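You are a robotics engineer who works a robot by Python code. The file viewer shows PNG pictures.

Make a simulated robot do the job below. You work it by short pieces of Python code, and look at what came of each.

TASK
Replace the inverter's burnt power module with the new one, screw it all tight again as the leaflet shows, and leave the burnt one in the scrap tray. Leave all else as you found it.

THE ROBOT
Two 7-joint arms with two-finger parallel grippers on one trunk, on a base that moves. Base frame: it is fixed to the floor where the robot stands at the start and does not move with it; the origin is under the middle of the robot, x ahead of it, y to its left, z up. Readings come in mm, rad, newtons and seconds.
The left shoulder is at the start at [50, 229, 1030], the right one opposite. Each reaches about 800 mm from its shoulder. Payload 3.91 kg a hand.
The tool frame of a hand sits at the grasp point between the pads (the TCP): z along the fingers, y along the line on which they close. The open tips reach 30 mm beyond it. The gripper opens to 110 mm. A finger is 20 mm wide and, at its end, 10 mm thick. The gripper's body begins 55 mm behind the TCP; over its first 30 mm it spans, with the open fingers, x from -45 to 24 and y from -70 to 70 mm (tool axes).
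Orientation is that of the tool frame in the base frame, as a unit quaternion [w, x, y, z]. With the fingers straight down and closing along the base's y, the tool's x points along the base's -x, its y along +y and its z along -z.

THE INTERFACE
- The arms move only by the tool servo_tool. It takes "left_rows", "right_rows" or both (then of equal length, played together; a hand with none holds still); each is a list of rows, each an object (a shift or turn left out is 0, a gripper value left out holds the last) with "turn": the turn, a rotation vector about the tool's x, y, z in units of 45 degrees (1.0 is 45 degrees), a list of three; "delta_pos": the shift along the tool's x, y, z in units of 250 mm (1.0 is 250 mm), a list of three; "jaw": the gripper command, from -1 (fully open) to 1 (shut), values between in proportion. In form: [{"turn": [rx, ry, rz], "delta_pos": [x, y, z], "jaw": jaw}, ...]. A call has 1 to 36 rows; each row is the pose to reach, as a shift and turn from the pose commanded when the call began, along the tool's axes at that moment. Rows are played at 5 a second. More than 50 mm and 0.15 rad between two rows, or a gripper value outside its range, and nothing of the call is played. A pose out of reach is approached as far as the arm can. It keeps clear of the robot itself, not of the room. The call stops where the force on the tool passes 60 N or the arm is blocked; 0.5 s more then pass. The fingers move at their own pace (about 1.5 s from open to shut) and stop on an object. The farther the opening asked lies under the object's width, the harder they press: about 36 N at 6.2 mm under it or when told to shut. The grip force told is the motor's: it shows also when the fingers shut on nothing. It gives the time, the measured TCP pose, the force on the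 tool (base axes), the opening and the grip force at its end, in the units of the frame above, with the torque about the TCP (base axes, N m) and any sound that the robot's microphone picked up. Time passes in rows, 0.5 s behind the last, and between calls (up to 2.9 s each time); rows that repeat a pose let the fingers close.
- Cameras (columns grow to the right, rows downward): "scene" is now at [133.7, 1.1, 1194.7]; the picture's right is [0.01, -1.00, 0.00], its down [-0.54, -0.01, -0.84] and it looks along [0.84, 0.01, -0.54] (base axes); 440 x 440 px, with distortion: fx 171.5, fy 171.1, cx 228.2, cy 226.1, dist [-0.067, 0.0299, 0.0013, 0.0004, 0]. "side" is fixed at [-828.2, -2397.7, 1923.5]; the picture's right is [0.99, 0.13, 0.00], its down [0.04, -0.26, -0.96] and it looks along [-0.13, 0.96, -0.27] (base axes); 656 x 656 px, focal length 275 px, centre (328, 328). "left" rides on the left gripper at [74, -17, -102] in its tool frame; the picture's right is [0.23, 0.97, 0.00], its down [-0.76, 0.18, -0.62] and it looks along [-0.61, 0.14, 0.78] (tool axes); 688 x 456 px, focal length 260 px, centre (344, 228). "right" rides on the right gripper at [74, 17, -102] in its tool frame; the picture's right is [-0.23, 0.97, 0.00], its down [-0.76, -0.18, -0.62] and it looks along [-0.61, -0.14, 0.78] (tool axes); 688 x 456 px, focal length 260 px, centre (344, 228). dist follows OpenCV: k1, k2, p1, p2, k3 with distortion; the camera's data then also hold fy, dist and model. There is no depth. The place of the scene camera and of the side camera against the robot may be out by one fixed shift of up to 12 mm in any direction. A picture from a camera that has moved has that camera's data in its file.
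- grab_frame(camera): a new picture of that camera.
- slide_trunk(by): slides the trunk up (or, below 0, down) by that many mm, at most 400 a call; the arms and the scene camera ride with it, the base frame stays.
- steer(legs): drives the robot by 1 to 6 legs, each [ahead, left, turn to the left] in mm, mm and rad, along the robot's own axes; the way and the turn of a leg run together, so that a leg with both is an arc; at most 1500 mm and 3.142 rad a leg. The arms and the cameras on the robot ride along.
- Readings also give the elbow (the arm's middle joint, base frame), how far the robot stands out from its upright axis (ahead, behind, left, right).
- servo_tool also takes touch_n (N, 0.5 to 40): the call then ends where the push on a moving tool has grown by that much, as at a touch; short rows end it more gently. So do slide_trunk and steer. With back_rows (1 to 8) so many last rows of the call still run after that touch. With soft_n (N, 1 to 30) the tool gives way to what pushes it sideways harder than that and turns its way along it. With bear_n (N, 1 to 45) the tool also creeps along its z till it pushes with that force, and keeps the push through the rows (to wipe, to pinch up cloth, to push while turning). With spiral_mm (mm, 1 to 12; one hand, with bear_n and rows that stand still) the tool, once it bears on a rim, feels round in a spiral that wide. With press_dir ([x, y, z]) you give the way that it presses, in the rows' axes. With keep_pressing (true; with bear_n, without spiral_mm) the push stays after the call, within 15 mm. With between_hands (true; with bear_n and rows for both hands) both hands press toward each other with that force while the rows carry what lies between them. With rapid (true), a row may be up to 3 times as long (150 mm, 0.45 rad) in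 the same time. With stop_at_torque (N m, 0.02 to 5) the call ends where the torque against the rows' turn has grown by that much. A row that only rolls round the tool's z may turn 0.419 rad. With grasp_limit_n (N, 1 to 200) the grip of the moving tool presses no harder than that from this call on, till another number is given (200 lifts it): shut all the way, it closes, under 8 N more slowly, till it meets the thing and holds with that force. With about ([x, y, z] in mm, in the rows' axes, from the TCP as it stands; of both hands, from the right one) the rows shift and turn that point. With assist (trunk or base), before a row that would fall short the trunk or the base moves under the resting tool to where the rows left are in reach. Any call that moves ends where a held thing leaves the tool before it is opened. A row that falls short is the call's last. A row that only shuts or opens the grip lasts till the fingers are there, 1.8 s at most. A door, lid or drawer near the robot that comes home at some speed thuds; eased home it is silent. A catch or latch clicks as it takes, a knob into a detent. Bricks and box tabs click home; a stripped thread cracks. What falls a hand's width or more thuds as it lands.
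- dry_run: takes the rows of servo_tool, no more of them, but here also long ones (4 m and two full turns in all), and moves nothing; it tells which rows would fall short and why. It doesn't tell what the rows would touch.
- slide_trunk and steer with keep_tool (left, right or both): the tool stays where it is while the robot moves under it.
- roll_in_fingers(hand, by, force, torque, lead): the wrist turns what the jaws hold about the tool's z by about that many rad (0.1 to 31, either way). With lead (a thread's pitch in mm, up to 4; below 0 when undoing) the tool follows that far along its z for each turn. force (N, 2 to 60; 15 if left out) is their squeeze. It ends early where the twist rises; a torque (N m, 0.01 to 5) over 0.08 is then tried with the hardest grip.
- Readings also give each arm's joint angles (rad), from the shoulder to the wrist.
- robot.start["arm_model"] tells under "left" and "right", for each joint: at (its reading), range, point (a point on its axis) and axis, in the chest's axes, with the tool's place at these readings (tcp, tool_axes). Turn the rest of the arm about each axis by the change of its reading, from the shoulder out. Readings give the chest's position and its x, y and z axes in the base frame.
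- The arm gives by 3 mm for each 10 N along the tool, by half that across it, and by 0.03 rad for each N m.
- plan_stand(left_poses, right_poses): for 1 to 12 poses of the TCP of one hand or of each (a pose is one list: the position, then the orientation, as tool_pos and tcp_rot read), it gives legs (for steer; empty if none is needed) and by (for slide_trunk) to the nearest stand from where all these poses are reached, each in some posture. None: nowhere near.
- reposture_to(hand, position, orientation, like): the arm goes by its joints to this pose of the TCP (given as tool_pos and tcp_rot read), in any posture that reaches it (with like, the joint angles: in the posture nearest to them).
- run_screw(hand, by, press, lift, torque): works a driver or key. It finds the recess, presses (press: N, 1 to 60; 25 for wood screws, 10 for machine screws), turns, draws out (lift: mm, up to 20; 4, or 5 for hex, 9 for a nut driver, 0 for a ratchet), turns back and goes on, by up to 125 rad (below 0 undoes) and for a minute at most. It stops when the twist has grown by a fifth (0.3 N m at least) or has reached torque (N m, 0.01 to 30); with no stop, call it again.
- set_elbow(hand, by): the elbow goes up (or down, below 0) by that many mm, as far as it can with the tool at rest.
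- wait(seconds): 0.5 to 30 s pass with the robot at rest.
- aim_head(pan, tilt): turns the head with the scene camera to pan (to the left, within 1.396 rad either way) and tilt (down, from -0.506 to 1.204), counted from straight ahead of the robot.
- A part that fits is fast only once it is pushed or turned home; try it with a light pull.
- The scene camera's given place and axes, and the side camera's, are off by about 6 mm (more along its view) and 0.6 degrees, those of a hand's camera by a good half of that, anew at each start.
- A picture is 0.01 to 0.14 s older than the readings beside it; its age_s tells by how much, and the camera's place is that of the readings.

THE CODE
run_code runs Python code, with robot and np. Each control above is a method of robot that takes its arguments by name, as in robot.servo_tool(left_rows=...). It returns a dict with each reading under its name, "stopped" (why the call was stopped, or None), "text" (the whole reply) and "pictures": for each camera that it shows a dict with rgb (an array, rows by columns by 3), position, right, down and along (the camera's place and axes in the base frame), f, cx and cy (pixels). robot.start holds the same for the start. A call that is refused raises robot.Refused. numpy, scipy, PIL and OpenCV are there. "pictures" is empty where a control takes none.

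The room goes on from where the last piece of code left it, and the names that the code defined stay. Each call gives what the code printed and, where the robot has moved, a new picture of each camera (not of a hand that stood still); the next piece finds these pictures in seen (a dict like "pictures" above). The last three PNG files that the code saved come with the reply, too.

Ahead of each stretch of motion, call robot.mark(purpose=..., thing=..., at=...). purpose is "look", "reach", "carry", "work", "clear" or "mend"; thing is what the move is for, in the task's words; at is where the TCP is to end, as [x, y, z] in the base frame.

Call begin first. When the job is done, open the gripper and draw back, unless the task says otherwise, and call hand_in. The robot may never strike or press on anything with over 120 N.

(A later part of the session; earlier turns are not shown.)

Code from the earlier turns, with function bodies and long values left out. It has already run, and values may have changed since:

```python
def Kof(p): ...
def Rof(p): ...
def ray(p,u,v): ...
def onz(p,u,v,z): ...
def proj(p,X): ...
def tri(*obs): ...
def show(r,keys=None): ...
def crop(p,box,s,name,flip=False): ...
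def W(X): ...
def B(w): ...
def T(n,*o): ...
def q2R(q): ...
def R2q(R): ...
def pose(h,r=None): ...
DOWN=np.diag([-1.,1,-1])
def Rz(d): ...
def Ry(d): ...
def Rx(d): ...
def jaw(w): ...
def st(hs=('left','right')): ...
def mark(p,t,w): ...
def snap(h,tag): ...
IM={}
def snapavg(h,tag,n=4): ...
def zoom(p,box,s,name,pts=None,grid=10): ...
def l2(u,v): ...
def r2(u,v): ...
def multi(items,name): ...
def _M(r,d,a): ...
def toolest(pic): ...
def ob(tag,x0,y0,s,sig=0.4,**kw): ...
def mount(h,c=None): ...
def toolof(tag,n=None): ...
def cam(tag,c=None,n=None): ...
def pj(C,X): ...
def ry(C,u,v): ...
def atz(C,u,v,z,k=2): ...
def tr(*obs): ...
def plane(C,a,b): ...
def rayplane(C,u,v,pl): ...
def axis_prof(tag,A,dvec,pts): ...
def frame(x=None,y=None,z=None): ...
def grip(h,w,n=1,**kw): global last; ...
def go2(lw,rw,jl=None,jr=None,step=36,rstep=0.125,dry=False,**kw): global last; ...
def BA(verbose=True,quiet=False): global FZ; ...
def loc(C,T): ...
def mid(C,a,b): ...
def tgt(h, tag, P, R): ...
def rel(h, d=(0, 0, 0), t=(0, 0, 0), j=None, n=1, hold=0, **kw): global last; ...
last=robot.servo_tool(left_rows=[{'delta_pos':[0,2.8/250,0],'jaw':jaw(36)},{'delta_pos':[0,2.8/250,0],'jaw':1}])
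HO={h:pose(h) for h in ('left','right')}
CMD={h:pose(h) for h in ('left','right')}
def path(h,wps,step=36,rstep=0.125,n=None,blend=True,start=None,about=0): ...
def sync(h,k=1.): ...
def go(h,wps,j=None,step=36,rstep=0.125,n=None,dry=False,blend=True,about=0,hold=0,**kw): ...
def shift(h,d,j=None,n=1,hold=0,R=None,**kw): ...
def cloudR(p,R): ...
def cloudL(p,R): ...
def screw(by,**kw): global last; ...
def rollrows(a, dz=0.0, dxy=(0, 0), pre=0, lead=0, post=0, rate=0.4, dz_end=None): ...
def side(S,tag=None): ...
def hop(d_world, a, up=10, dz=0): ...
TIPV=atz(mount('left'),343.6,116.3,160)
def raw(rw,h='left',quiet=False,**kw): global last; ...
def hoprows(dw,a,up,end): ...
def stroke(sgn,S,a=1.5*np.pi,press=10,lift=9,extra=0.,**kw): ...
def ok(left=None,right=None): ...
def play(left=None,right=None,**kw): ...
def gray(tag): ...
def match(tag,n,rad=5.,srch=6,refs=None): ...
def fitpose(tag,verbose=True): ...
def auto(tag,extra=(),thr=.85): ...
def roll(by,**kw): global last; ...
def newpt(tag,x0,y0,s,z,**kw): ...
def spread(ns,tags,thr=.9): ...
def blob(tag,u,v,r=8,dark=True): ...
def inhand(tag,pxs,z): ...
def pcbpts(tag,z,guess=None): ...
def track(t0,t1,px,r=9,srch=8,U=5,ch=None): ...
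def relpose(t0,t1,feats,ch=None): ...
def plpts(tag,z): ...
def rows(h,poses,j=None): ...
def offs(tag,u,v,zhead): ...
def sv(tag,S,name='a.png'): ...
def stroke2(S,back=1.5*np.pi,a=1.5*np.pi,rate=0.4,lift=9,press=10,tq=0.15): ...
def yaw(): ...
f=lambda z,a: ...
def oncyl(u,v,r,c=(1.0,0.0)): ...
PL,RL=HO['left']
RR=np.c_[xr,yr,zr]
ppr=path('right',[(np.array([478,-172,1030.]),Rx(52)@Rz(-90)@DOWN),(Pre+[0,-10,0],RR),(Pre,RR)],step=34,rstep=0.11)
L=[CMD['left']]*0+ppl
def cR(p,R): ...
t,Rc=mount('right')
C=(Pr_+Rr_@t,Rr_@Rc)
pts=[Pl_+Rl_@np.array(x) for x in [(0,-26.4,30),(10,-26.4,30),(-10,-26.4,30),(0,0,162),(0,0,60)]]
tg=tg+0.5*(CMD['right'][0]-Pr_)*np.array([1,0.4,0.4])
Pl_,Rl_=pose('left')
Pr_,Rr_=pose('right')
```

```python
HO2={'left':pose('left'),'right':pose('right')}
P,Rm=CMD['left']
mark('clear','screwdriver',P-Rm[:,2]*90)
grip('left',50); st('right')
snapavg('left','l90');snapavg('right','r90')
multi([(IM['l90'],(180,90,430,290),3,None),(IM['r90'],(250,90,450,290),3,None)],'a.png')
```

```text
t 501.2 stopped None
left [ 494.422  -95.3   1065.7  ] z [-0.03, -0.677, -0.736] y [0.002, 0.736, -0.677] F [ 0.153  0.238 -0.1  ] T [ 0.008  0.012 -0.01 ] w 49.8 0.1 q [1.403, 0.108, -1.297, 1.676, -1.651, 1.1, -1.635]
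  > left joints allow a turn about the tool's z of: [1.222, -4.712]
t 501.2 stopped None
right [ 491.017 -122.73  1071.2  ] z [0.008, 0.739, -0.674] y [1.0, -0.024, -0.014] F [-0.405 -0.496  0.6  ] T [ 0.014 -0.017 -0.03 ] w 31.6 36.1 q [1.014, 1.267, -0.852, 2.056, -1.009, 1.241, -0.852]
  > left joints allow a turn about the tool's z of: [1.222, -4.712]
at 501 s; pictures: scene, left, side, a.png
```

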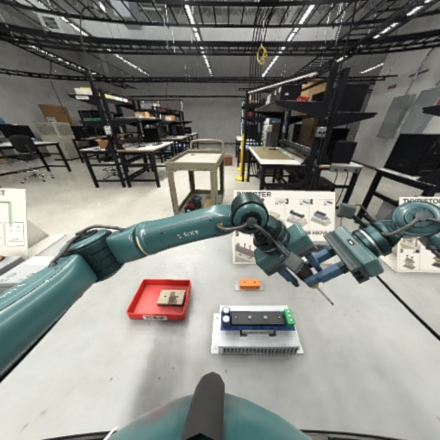

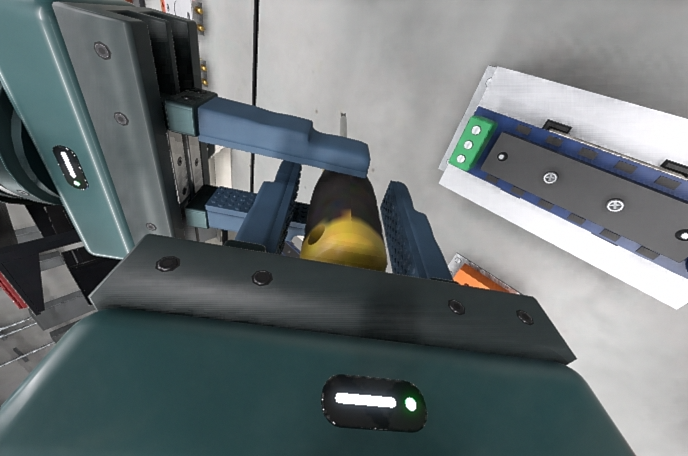

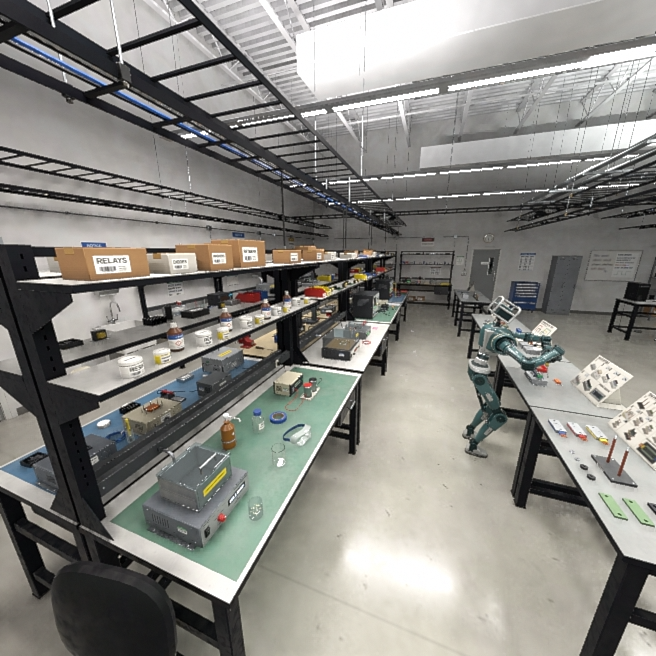

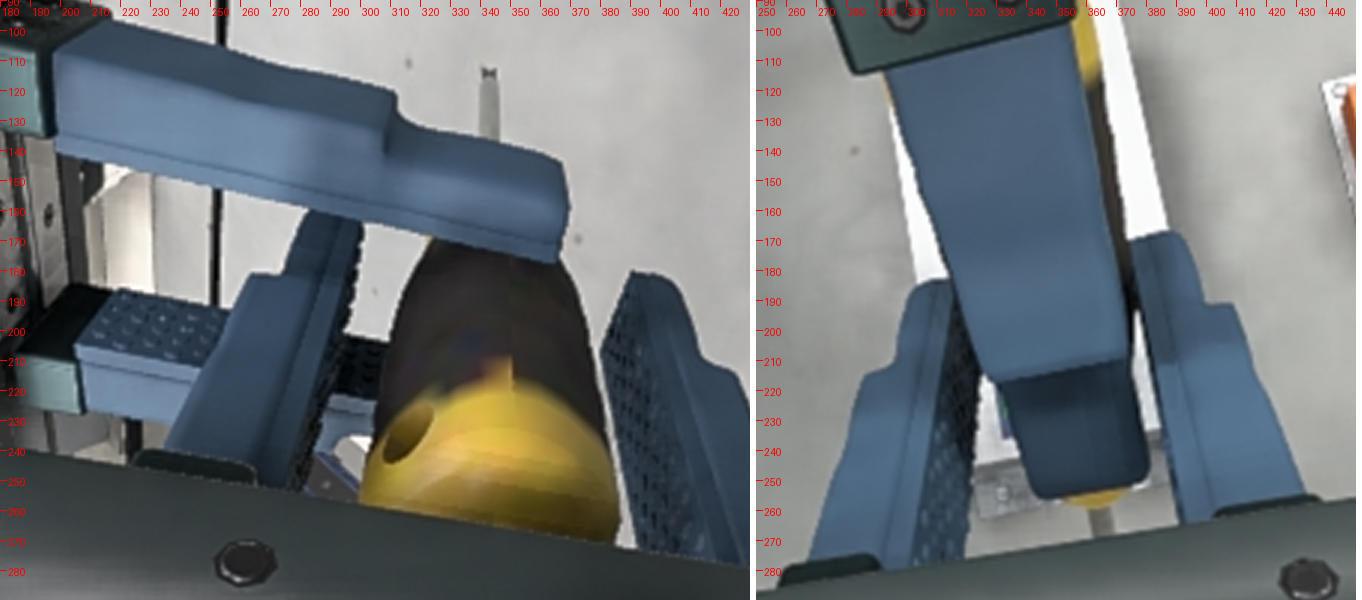

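```python
def T4(p,R): M=np.eye(4);M[:3,:3]=R;M[:3,3]=p;return M
inv=np.linalg.inv
Td=T4(*toolof('r6'))@inv(T4(*HO['right']))@T4(*HO['left'])   # driver frame as it lay on the bench
print('tip',(Td@np.r_[TIPV,1])[:3],'end',(Td@np.r_[0,0,-38,1])[:3],'grip',(Td@np.r_[0.5,0,14,1])[:3])
Trd=inv(T4(*HO2['right']))@T4(*HO2['left'])
Tp=Td@T4([0,0,0],Rz(-18))@inv(Trd)
Pp,Rp=Tp[:3,3]+[-3,0,2.0],Tp[:3,:3]
print(Pp,Rp)
for y in (15.8,25.8,31): print('finger corners',[(Pp+Rp@np.array([x,y,29.5]))[2].round(1) for x in (-10,10)])
Pr_,Rr_=CMD['right']; P,Rm=CMD['left']
ppr=path('right',[(Pr_+Rm[:,2]*55,Rr_),(Pp+[0,12,70],Rx(10)@Rp),(Pp+[0,0,30],Rp),(Pp+[0,0,9],Rp)],step=32,rstep=0.11)
Prest=np.array([470,90,1150.])
ppl=path('left',[(P-Rm[:,2]*70,Rm),(Prest,Rx(-25)@DOWN)],step=32,rstep=0.11)
ppr=[CMD['right']]*1+ppr
for b in ppr: print(b[0].round(0),(T4(*b)@Trd@np.r_[TIPV,1])[:3].round(0),(T4(*b)@Trd@np.r_[0,0,-38,1])[:3].round(0))
print(len(ppl),len(ppr))
jl=[50,50,50,60,80,100,110]
play(left=ppl,right=ppr+[(Pp,Rp)],jl=jl,dry=True)
```

```text
tip [ 482.036 -392.203  845.497] end [ 495.092 -192.994  857.634] grip [ 491.567 -244.784  854.523]
[ 495.465 -247.019  877.636] [[ 0.056  0.955 -0.293]
 [ 0.996 -0.035  0.079]
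 [ 0.066 -0.296 -0.953]]
finger corners [np.float64(844.2), np.float64(845.5)]
finger corners [np.float64(841.2), np.float64(842.5)]
finger corners [np.float64(839.7), np.float64(841.0)]
[ 493. -120. 1069.] [ 487. -205.  947.] [ 495.  -68. 1093.]
[ 493. -130. 1059.] [ 486. -214.  937.] [ 495.  -77. 1083.]
[ 492. -147. 1041.] [ 485. -231.  918.] [ 494.  -95. 1064.]
[ 492. -163. 1023.] [ 484. -253.  904.] [ 494. -110. 1044.]
[ 492. -176. 1010.] [ 481. -276.  900.] [ 494. -121. 1026.]
[ 493. -189.  997.] [ 479. -299.  897.] [ 494. -133. 1007.]
[ 494. -201.  983.] [ 478. -320.  895.] [ 494. -144.  989.]
[ 494. -214.  970.] [ 478. -340.  894.] [ 493. -156.  971.]
[ 495. -226.  957.] [ 478. -360.  893.] [ 493. -169.  952.]
[ 495. -237.  940.] [ 479. -376.  890.] [ 492. -181.  930.]
[ 495. -244.  917.] [ 479. -388.  881.] [ 492. -189.  901.]
[ 495. -247.  897.] [ 479. -392.  868.] [ 492. -193.  879.]
[ 495. -247.  887.] [ 479. -392.  857.] [ 492. -193.  869.]
9 13
14 every row is in reach
at 501 s; pictures: scene, side
```

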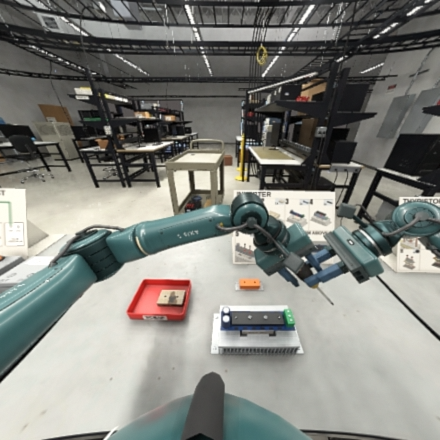

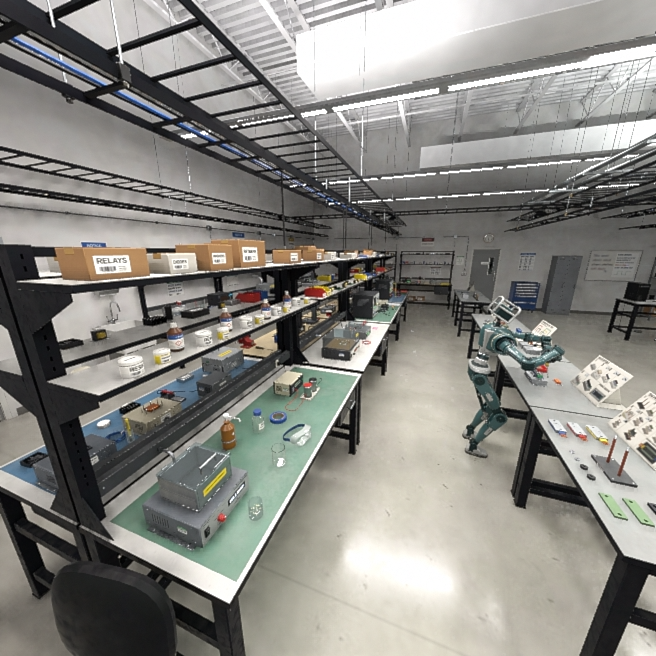

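```python
g=(Td@np.r_[0.5,0,14,1])[:3]; A=T4(g,Rx(-1.8)@Rz(0.8))@T4(-g,np.eye(3))
Tp=A@Td@T4([0,0,0],Rz(-18))@inv(Trd); Pp,Rp=Tp[:3,3]+[-3,1.5,2.0],Tp[:3,:3]
print((T4(Pp,Rp)@Trd@np.r_[TIPV,1])[:3],(T4(Pp,Rp)@Trd@np.r_[0,0,-38,1])[:3])
ppr=[CMD['right']]+path('right',[(Pr_+Rm[:,2]*55,Rr_),(Pp+[0,12,70],Rx(10)@Rp),(Pp+[0,0,30],Rp),(Pp+[0,0,9],Rp)],step=32,rstep=0.11)
mark('carry','screwdriver',Pp)
play(left=ppl,right=ppr,jl=jl)
snapavg('left','l91');snapavg('right','r91')
```

```text
[ 481.11  -391.046  852.583] [ 491.369 -191.378  858.004]
t 504.6 stopped None
left [ 470.048   88.282 1148.6  ] z [0.002, -0.42, -0.907] y [-0.004, 0.907, -0.42] F [-0.329  1.054 -0.1  ] T [ 0.022 -0.006  0.02 ] w 109.5 0.0 q [1.621, 0.499, -1.131, 1.976, -1.321, 1.539, -1.599]
right [ 495.25  -245.999  885.6  ] z [-0.291, 0.056, -0.955] y [0.956, -0.028, -0.293] F [-0.042  0.196 -0.2  ] T [-0.002  0.01  -0.03 ] w 31.6 35.5 q [0.993, 1.087, -1.176, 1.758, -1.632, 1.702, -0.904]
  > left joints allow a turn about the tool's z of: [1.396, -5.585]
  > right joints allow a turn about the tool's z of: [3.84, -2.094]
  err left [ 0.048 -1.718 -1.4  ] [ 2.539 -0.498  4.824]
  err right [-0.246 -1.241 -1.093] [10.778 -2.548 -0.449]
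at 505 s; pictures: scene, right, left, side
```

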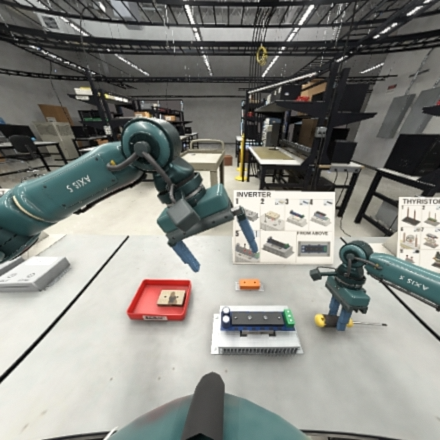

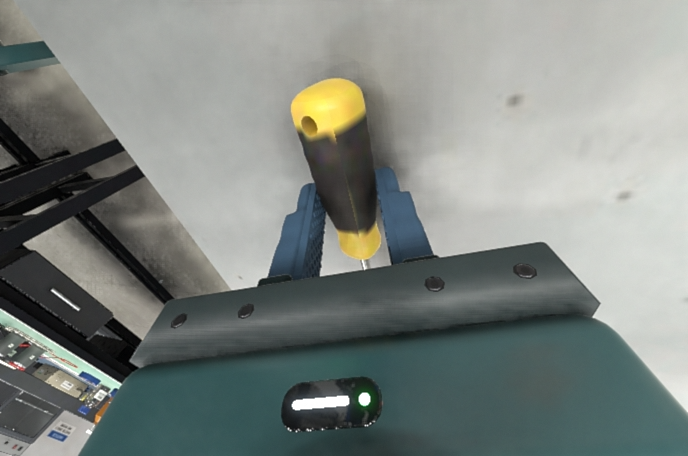

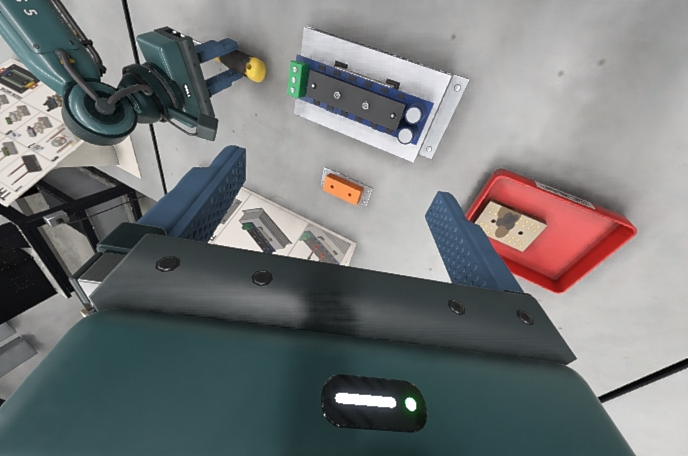

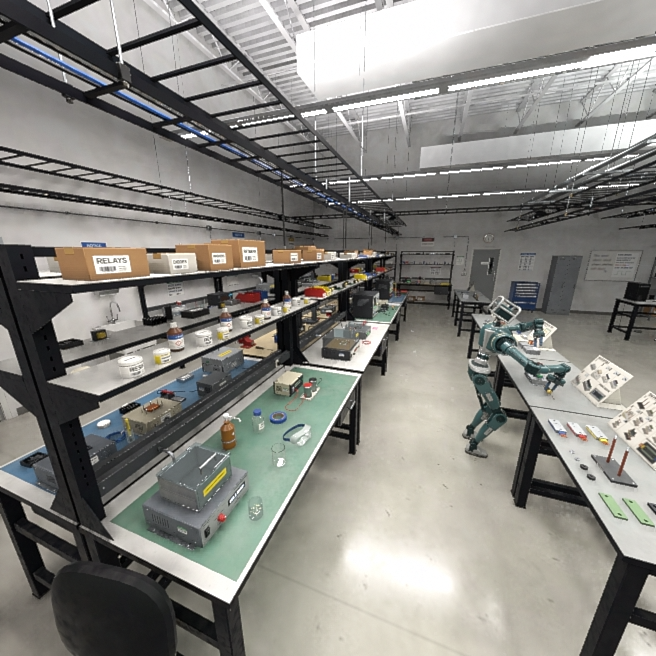

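```python
c0=CMD['right'][0].copy()
play(right=[(c0-[0,0,d],Rp) for d in (3,5.5,7.5,9,10.5,12,13.5)],touch_n=2.5)
snapavg('right','r92')
```

```text
t 506.2 stopped stopped in row 6 (right hand): the force on the tool changed by as much as was asked; the commanded pose now lies on the row's line, as far along as the tool got
right [ 494.901 -246.279  877.6  ] z [-0.291, 0.053, -0.955] y [0.956, -0.027, -0.293] F [ 0.161 -0.272  0.6  ] T [ 0.008  0.012 -0.01 ] w 31.6 36.1 q [0.979, 1.084, -1.183, 1.749, -1.642, 1.684, -0.911]
  > right joints allow a turn about the tool's z of: [3.84, -2.094]
  > stopped in row 6 (right hand): the force on the tool changed by as much as was asked; the commanded pose now lies on the row's line, as far along as the tool got
  err right [-0.595 -1.521  4.407] [ 8.193 -3.008  1.525]
at 506 s; pictures: scene, right, side
```

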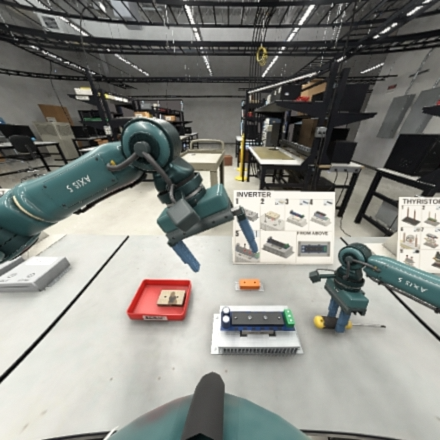

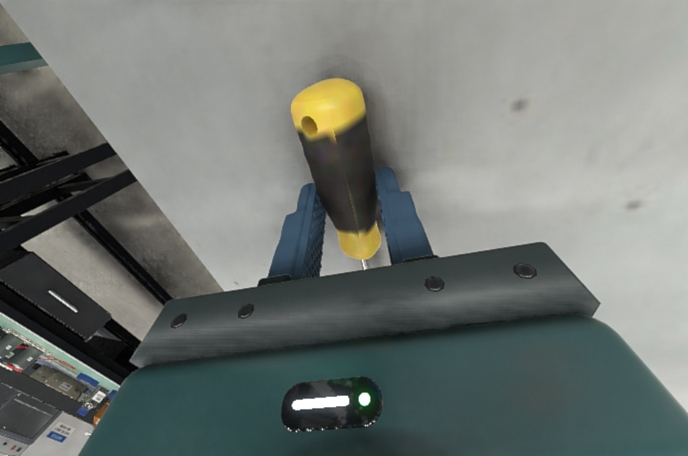

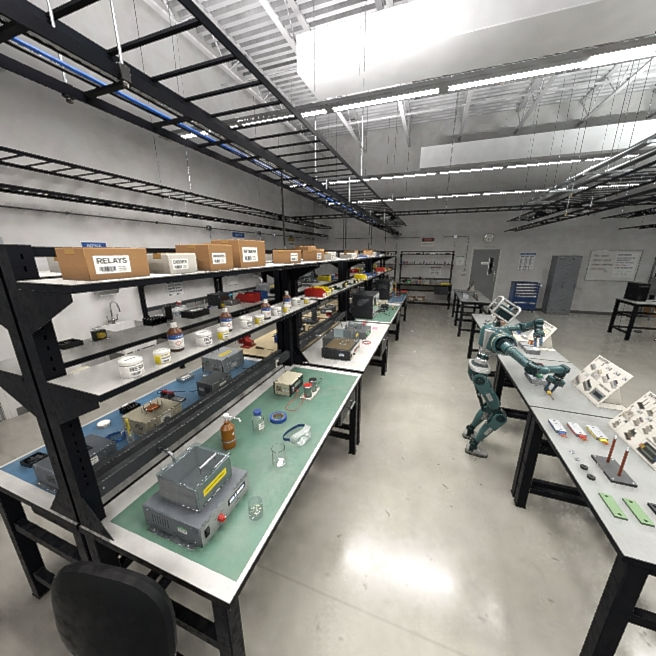

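```python
c0,Rc0=CMD['right']
Pend=np.array([490,-250,1030.])
mark('clear','screwdriver',Pend)
play(right=[(c0+[1,0,0.8],Rc0),(c0+[3,0,2.2],Rc0),(c0+[4,0,3.5],Rc0)],jr=[38,44,49])
snapavg('right','r93')
```

```text
t 507.2 stopped None
right [ 500.369 -246.022  881.3  ] z [-0.287, 0.055, -0.956] y [0.957, -0.029, -0.289] F [-0.51  -0.007  0.1  ] T [-0.002  0.01   0.02 ] w 49.5 0.1 q [0.988, 1.077, -1.178, 1.738, -1.641, 1.693, -0.913]
  > right joints allow a turn about the tool's z of: [3.84, -2.094]
  err right [1.468 0.256 0.2  ] [ 1.342 -4.03  -3.147]
at 507 s; pictures: scene, right, side
```

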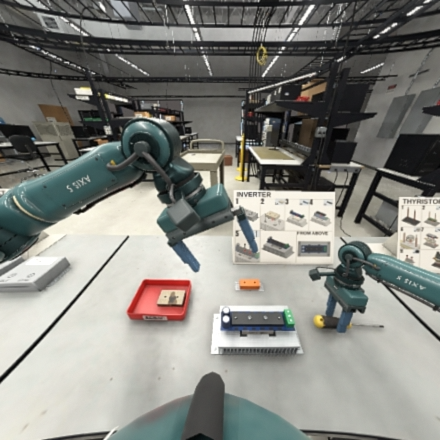

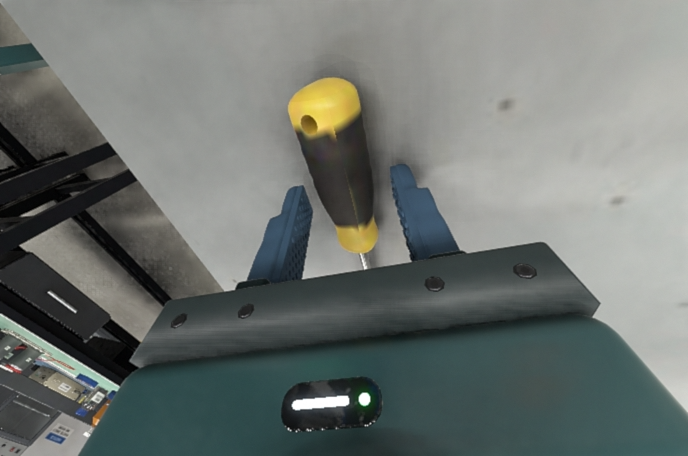

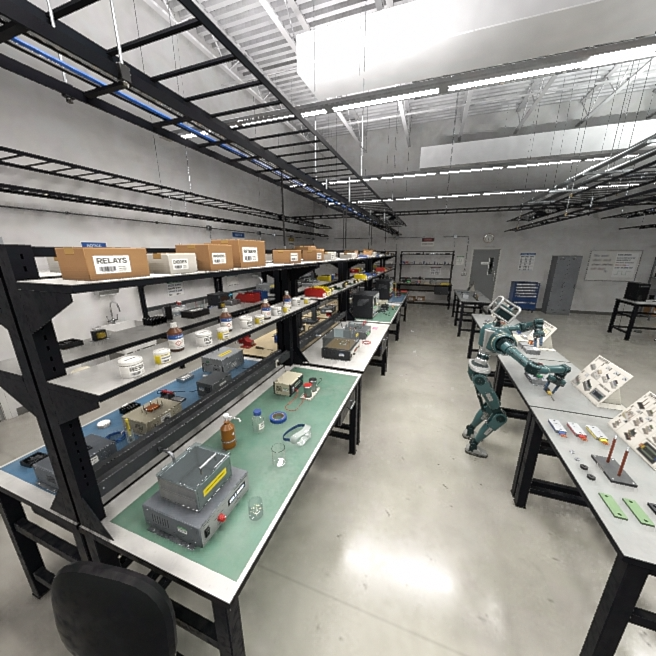

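```python
c0,Rc0=CMD['right']
ppr=path('right',[(c0-Rc0[:,2]*40,Rc0),(Pend,Rz(-90)@DOWN)],step=30,rstep=0.1)
play(right=ppr,jr=[49,52,70,95,110])
snapavg('right','r94');snapavg('left','l94')
s=robot.grab_frame(camera='scene')['pictures']['scene']
zoom(s,(110,260,400,370),4.5,'a.png')
multi([(IM['r94'],(270,0,430,240),3.5,None),(IM['r4'],(270,0,430,240),3.5,None)],'b.png')
zoom(IM['l94'],(220,10,490,180),4.5,'c.png')
```

```text
t 509.3 stopped None
right [ 489.056 -247.639 1029.1  ] z [0.007, -0.004, -1.0] y [1.0, -0.009, 0.007] F [-0.544 -0.322  0.   ] T [ 0.014 -0.017  0.   ] w 109.9 0.2 q [1.194, 1.251, -0.99, 2.07, -1.574, 1.82, -0.784]
  > right joints allow a turn about the tool's z of: [3.665, -2.094]
  err right [-0.944  2.361 -0.9  ] [-3.47  -7.478 -9.002]
at 509 s; pictures: scene, right, side, a.png, b.png, c.png
```

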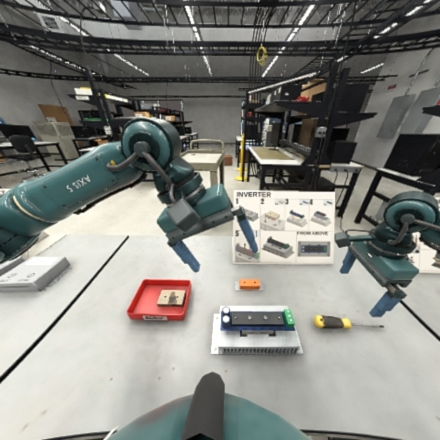

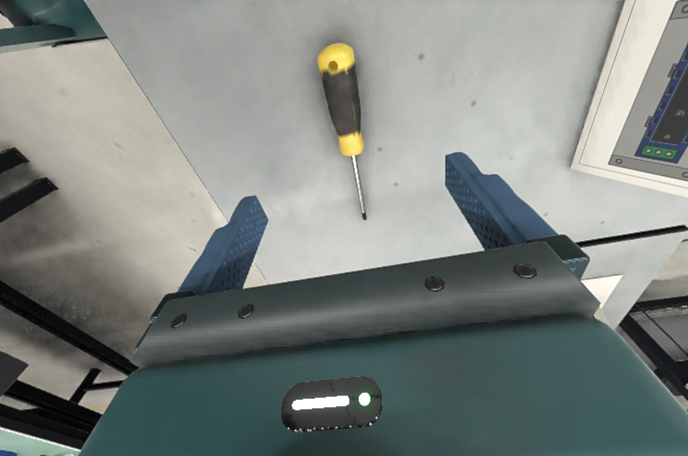

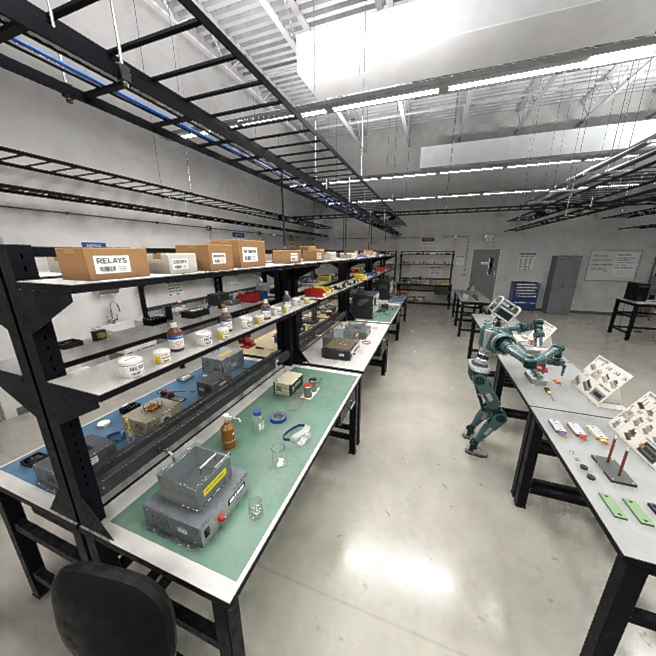

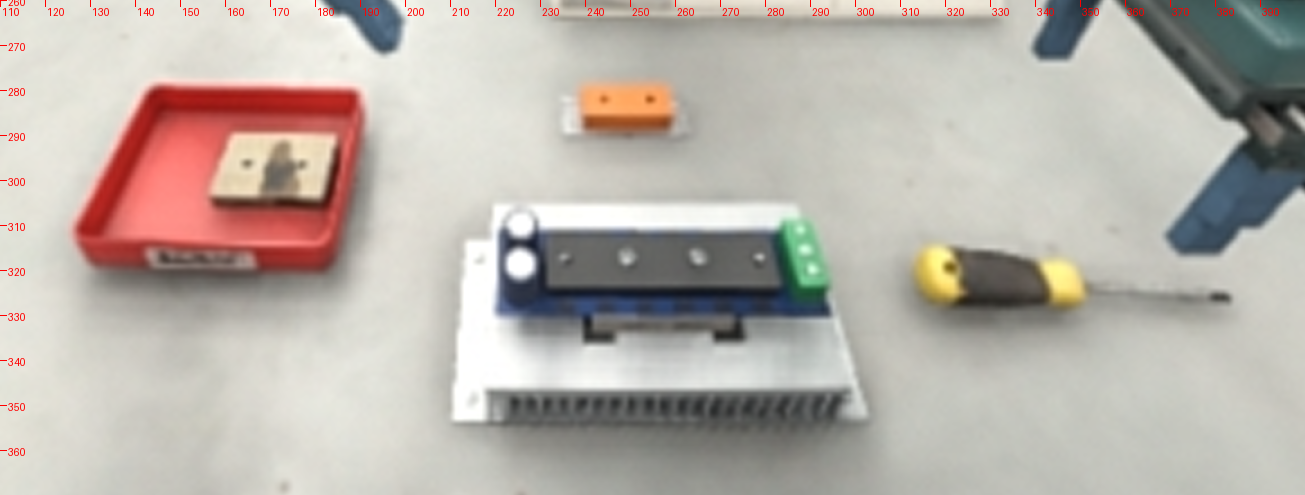

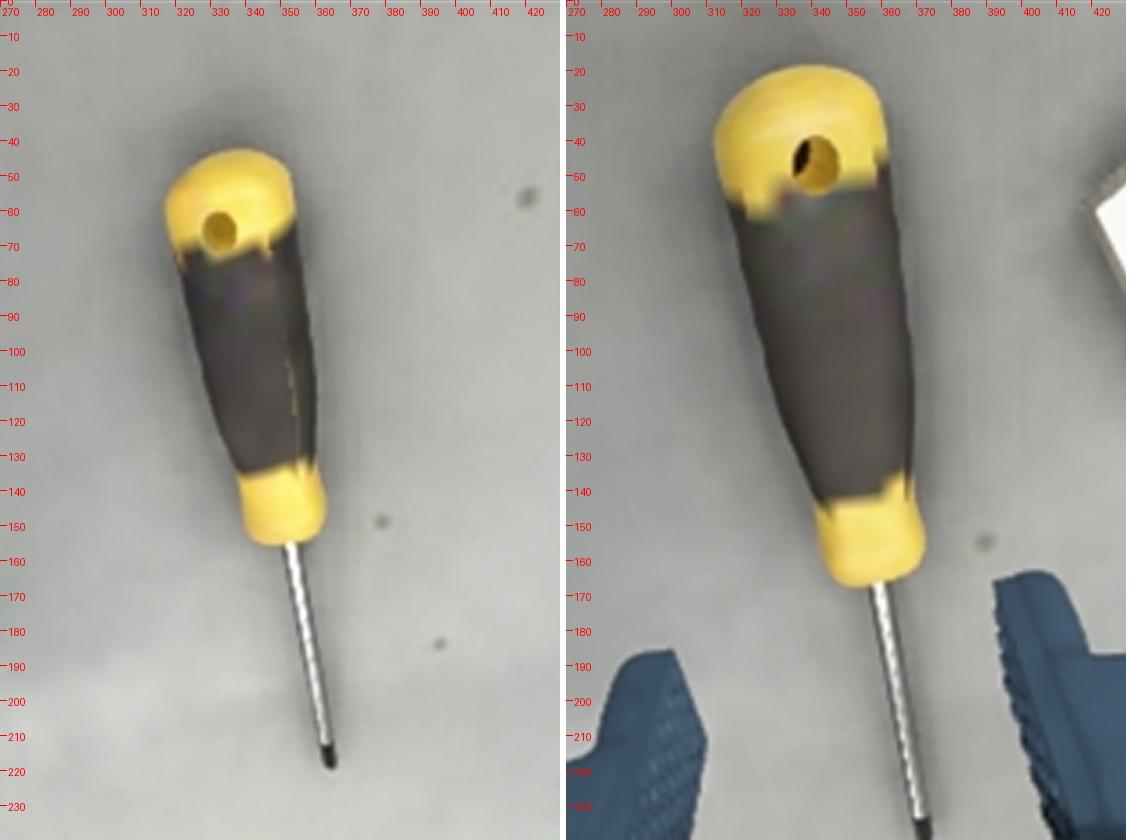

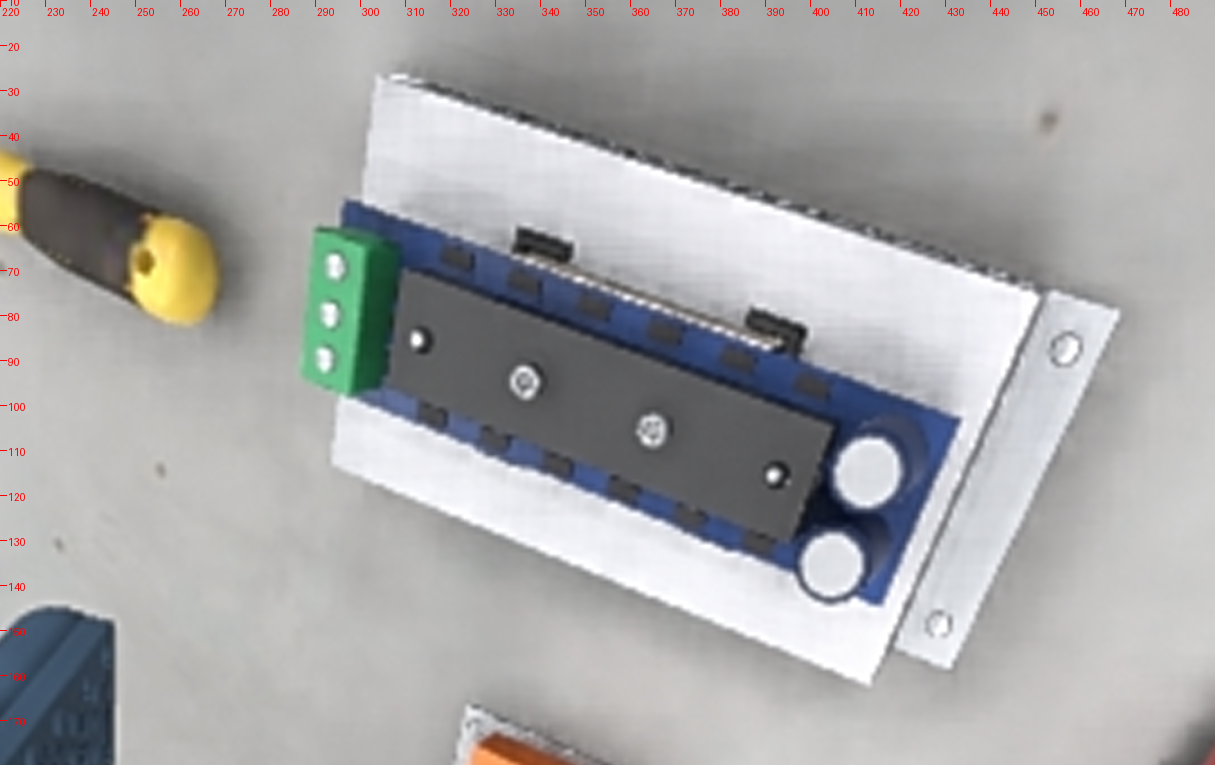

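```python
print('tip now',atz('r94',364,219.5,846),'hole now',atz('r94',332.6,66,867),'hole at start',atz('r4',341.5,47,867),'shaft now',atz('r94',352.5,155,851),'start',atz('r4',359,166,851))
print([ (t,IM[t].get('hand')) for t in list(IM)[:8]])
multi([(IM['r87'],(510,0,688,340),3,None),(IM['l80'],(530,0,688,330),3,None)],'a.png')
ss=np.mean([robot.grab_frame(camera='scene')['pictures']['scene']['rgb'].astype(float) for i in range(4)],0).astype(np.uint8)
zoom({'rgb':ss},(215,185,345,360),6,'b.png')
print(last['text'])
```

```text
tip now [ 482.674 -387.111  846.   ] hole now [ 488.915 -199.339  867.   ] hole at start [ 495.88  -203.033  867.   ] shaft now [ 487.465 -290.094  851.   ] start [ 489.784 -293.951  851.   ]
[('l2', 'left'), ('r2', 'right'), ('leaf', 'right'), ('l3', 'left'), ('r4', 'right'), ('l1', 'left'), ('r1', 'right'), ('r5', 'right')]
time: 509.3
left_tool_pos: [680.3, 125.4, 1148.6]
left_tcp_rot: [-0.022, 0.101, 0.971, -0.214]
left_wrist_force: [-0.8, -0.1, 0.6]
left_torque: [0.02, 0.03, 0.01]
left_grip_width: 109.5
left_grip_force: 0.1
left_joint angles: [1.621, 0.499, -1.131, 1.976, -1.321, 1.539, -1.599]
left_elbow: [727.5, 478.5, 1198.0]
right_tool_pos: [628.3, -207.0, 1029.1]
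right_tcp_rot: [0.004, 0.781, 0.625, 0.001]
right_wrist_force: [-0.6, -0.2, 0.0]
right_torque: [0.01, -0.02, 0.0]
right_grip_width: 109.9
right_grip_force: 0.2
right_joint angles: [1.194, 1.251, -0.99, 2.07, -1.574, 1.82, -0.784]
right_elbow: [374.1, -345.8, 1144.9]
right joints allow a turn about the tool's z of: [3.665, -2.094]
trunk travel left (down, up): [-396.0, 107.0]
robot x, y, heading: [325.8, 191.9, -0.216]
stands out: [450.0, 295.0, 428.0, 587.0]
chest position: [327.2, 194.5, 1176.6]
chest axes: [[0.977, -0.2132, 0.0001], [0.2132, 0.977, 0.0], [-0.0001, 0.0, 1.0]]
head pan, tilt: [0.01, 0.565]
at 509 s; pictures: a.png, b.png
```

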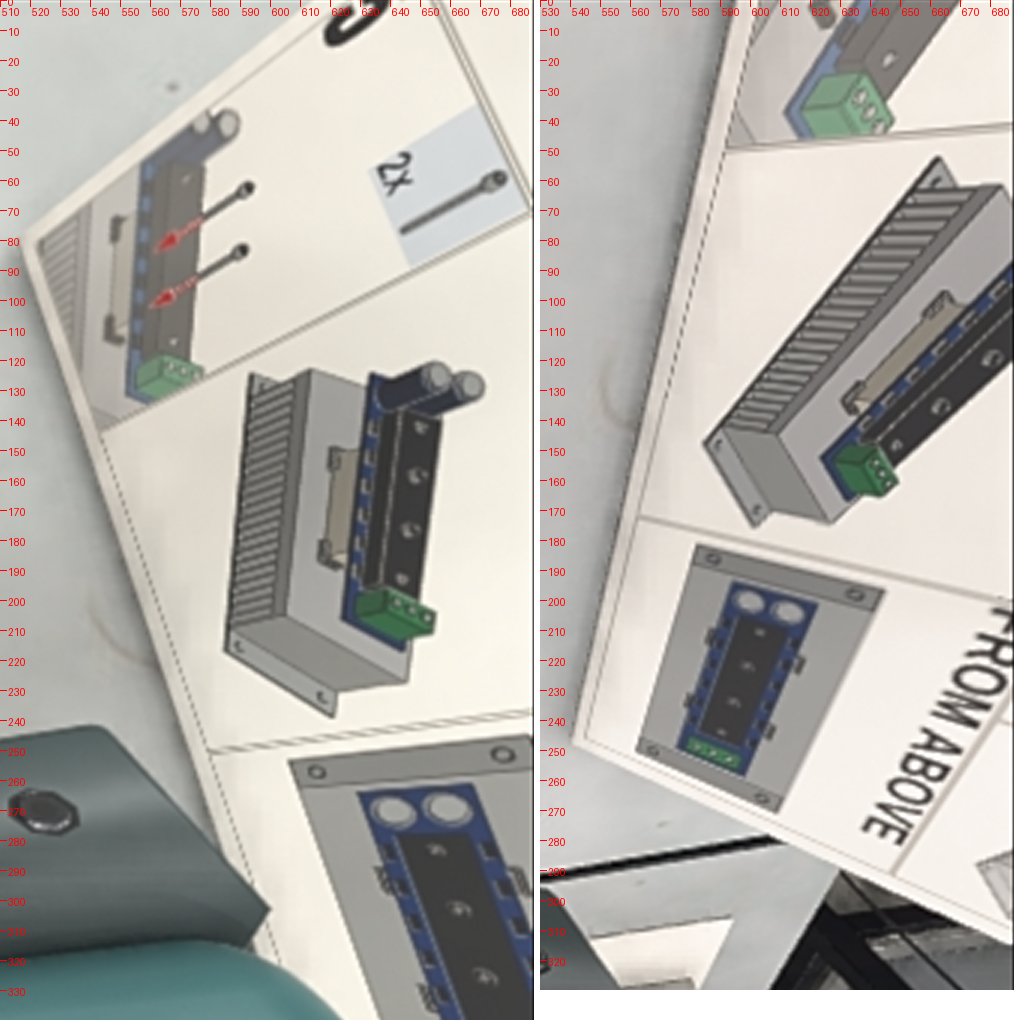

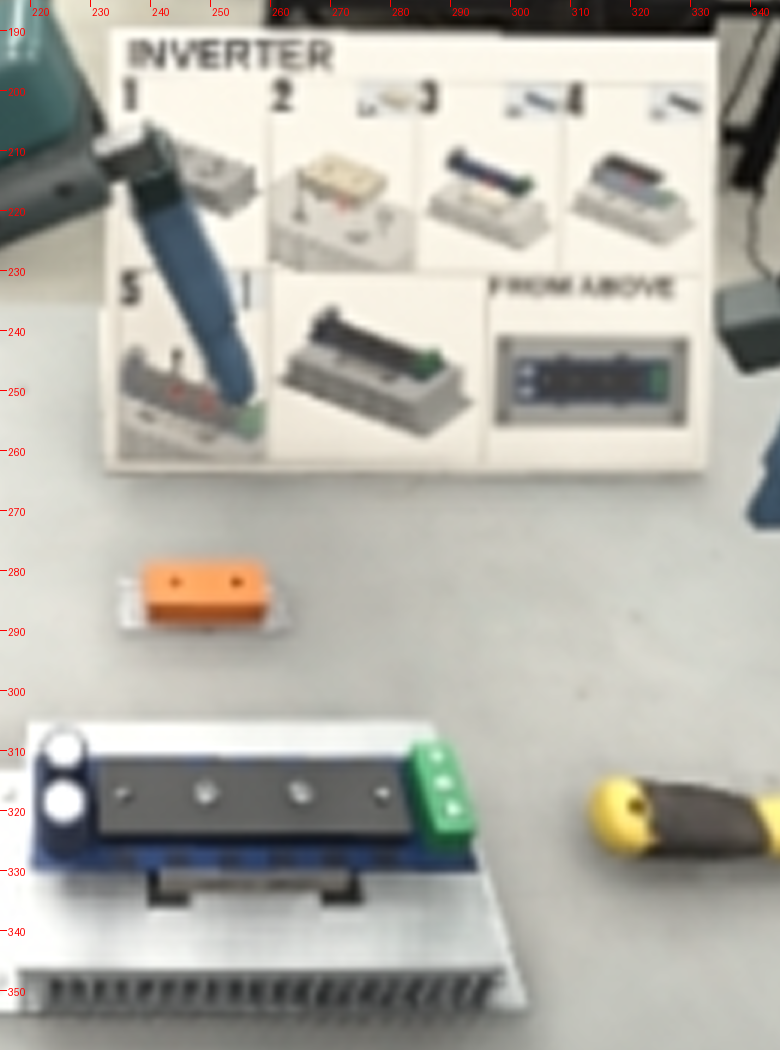

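Request:
hand_in()

```text
Handed in.
```

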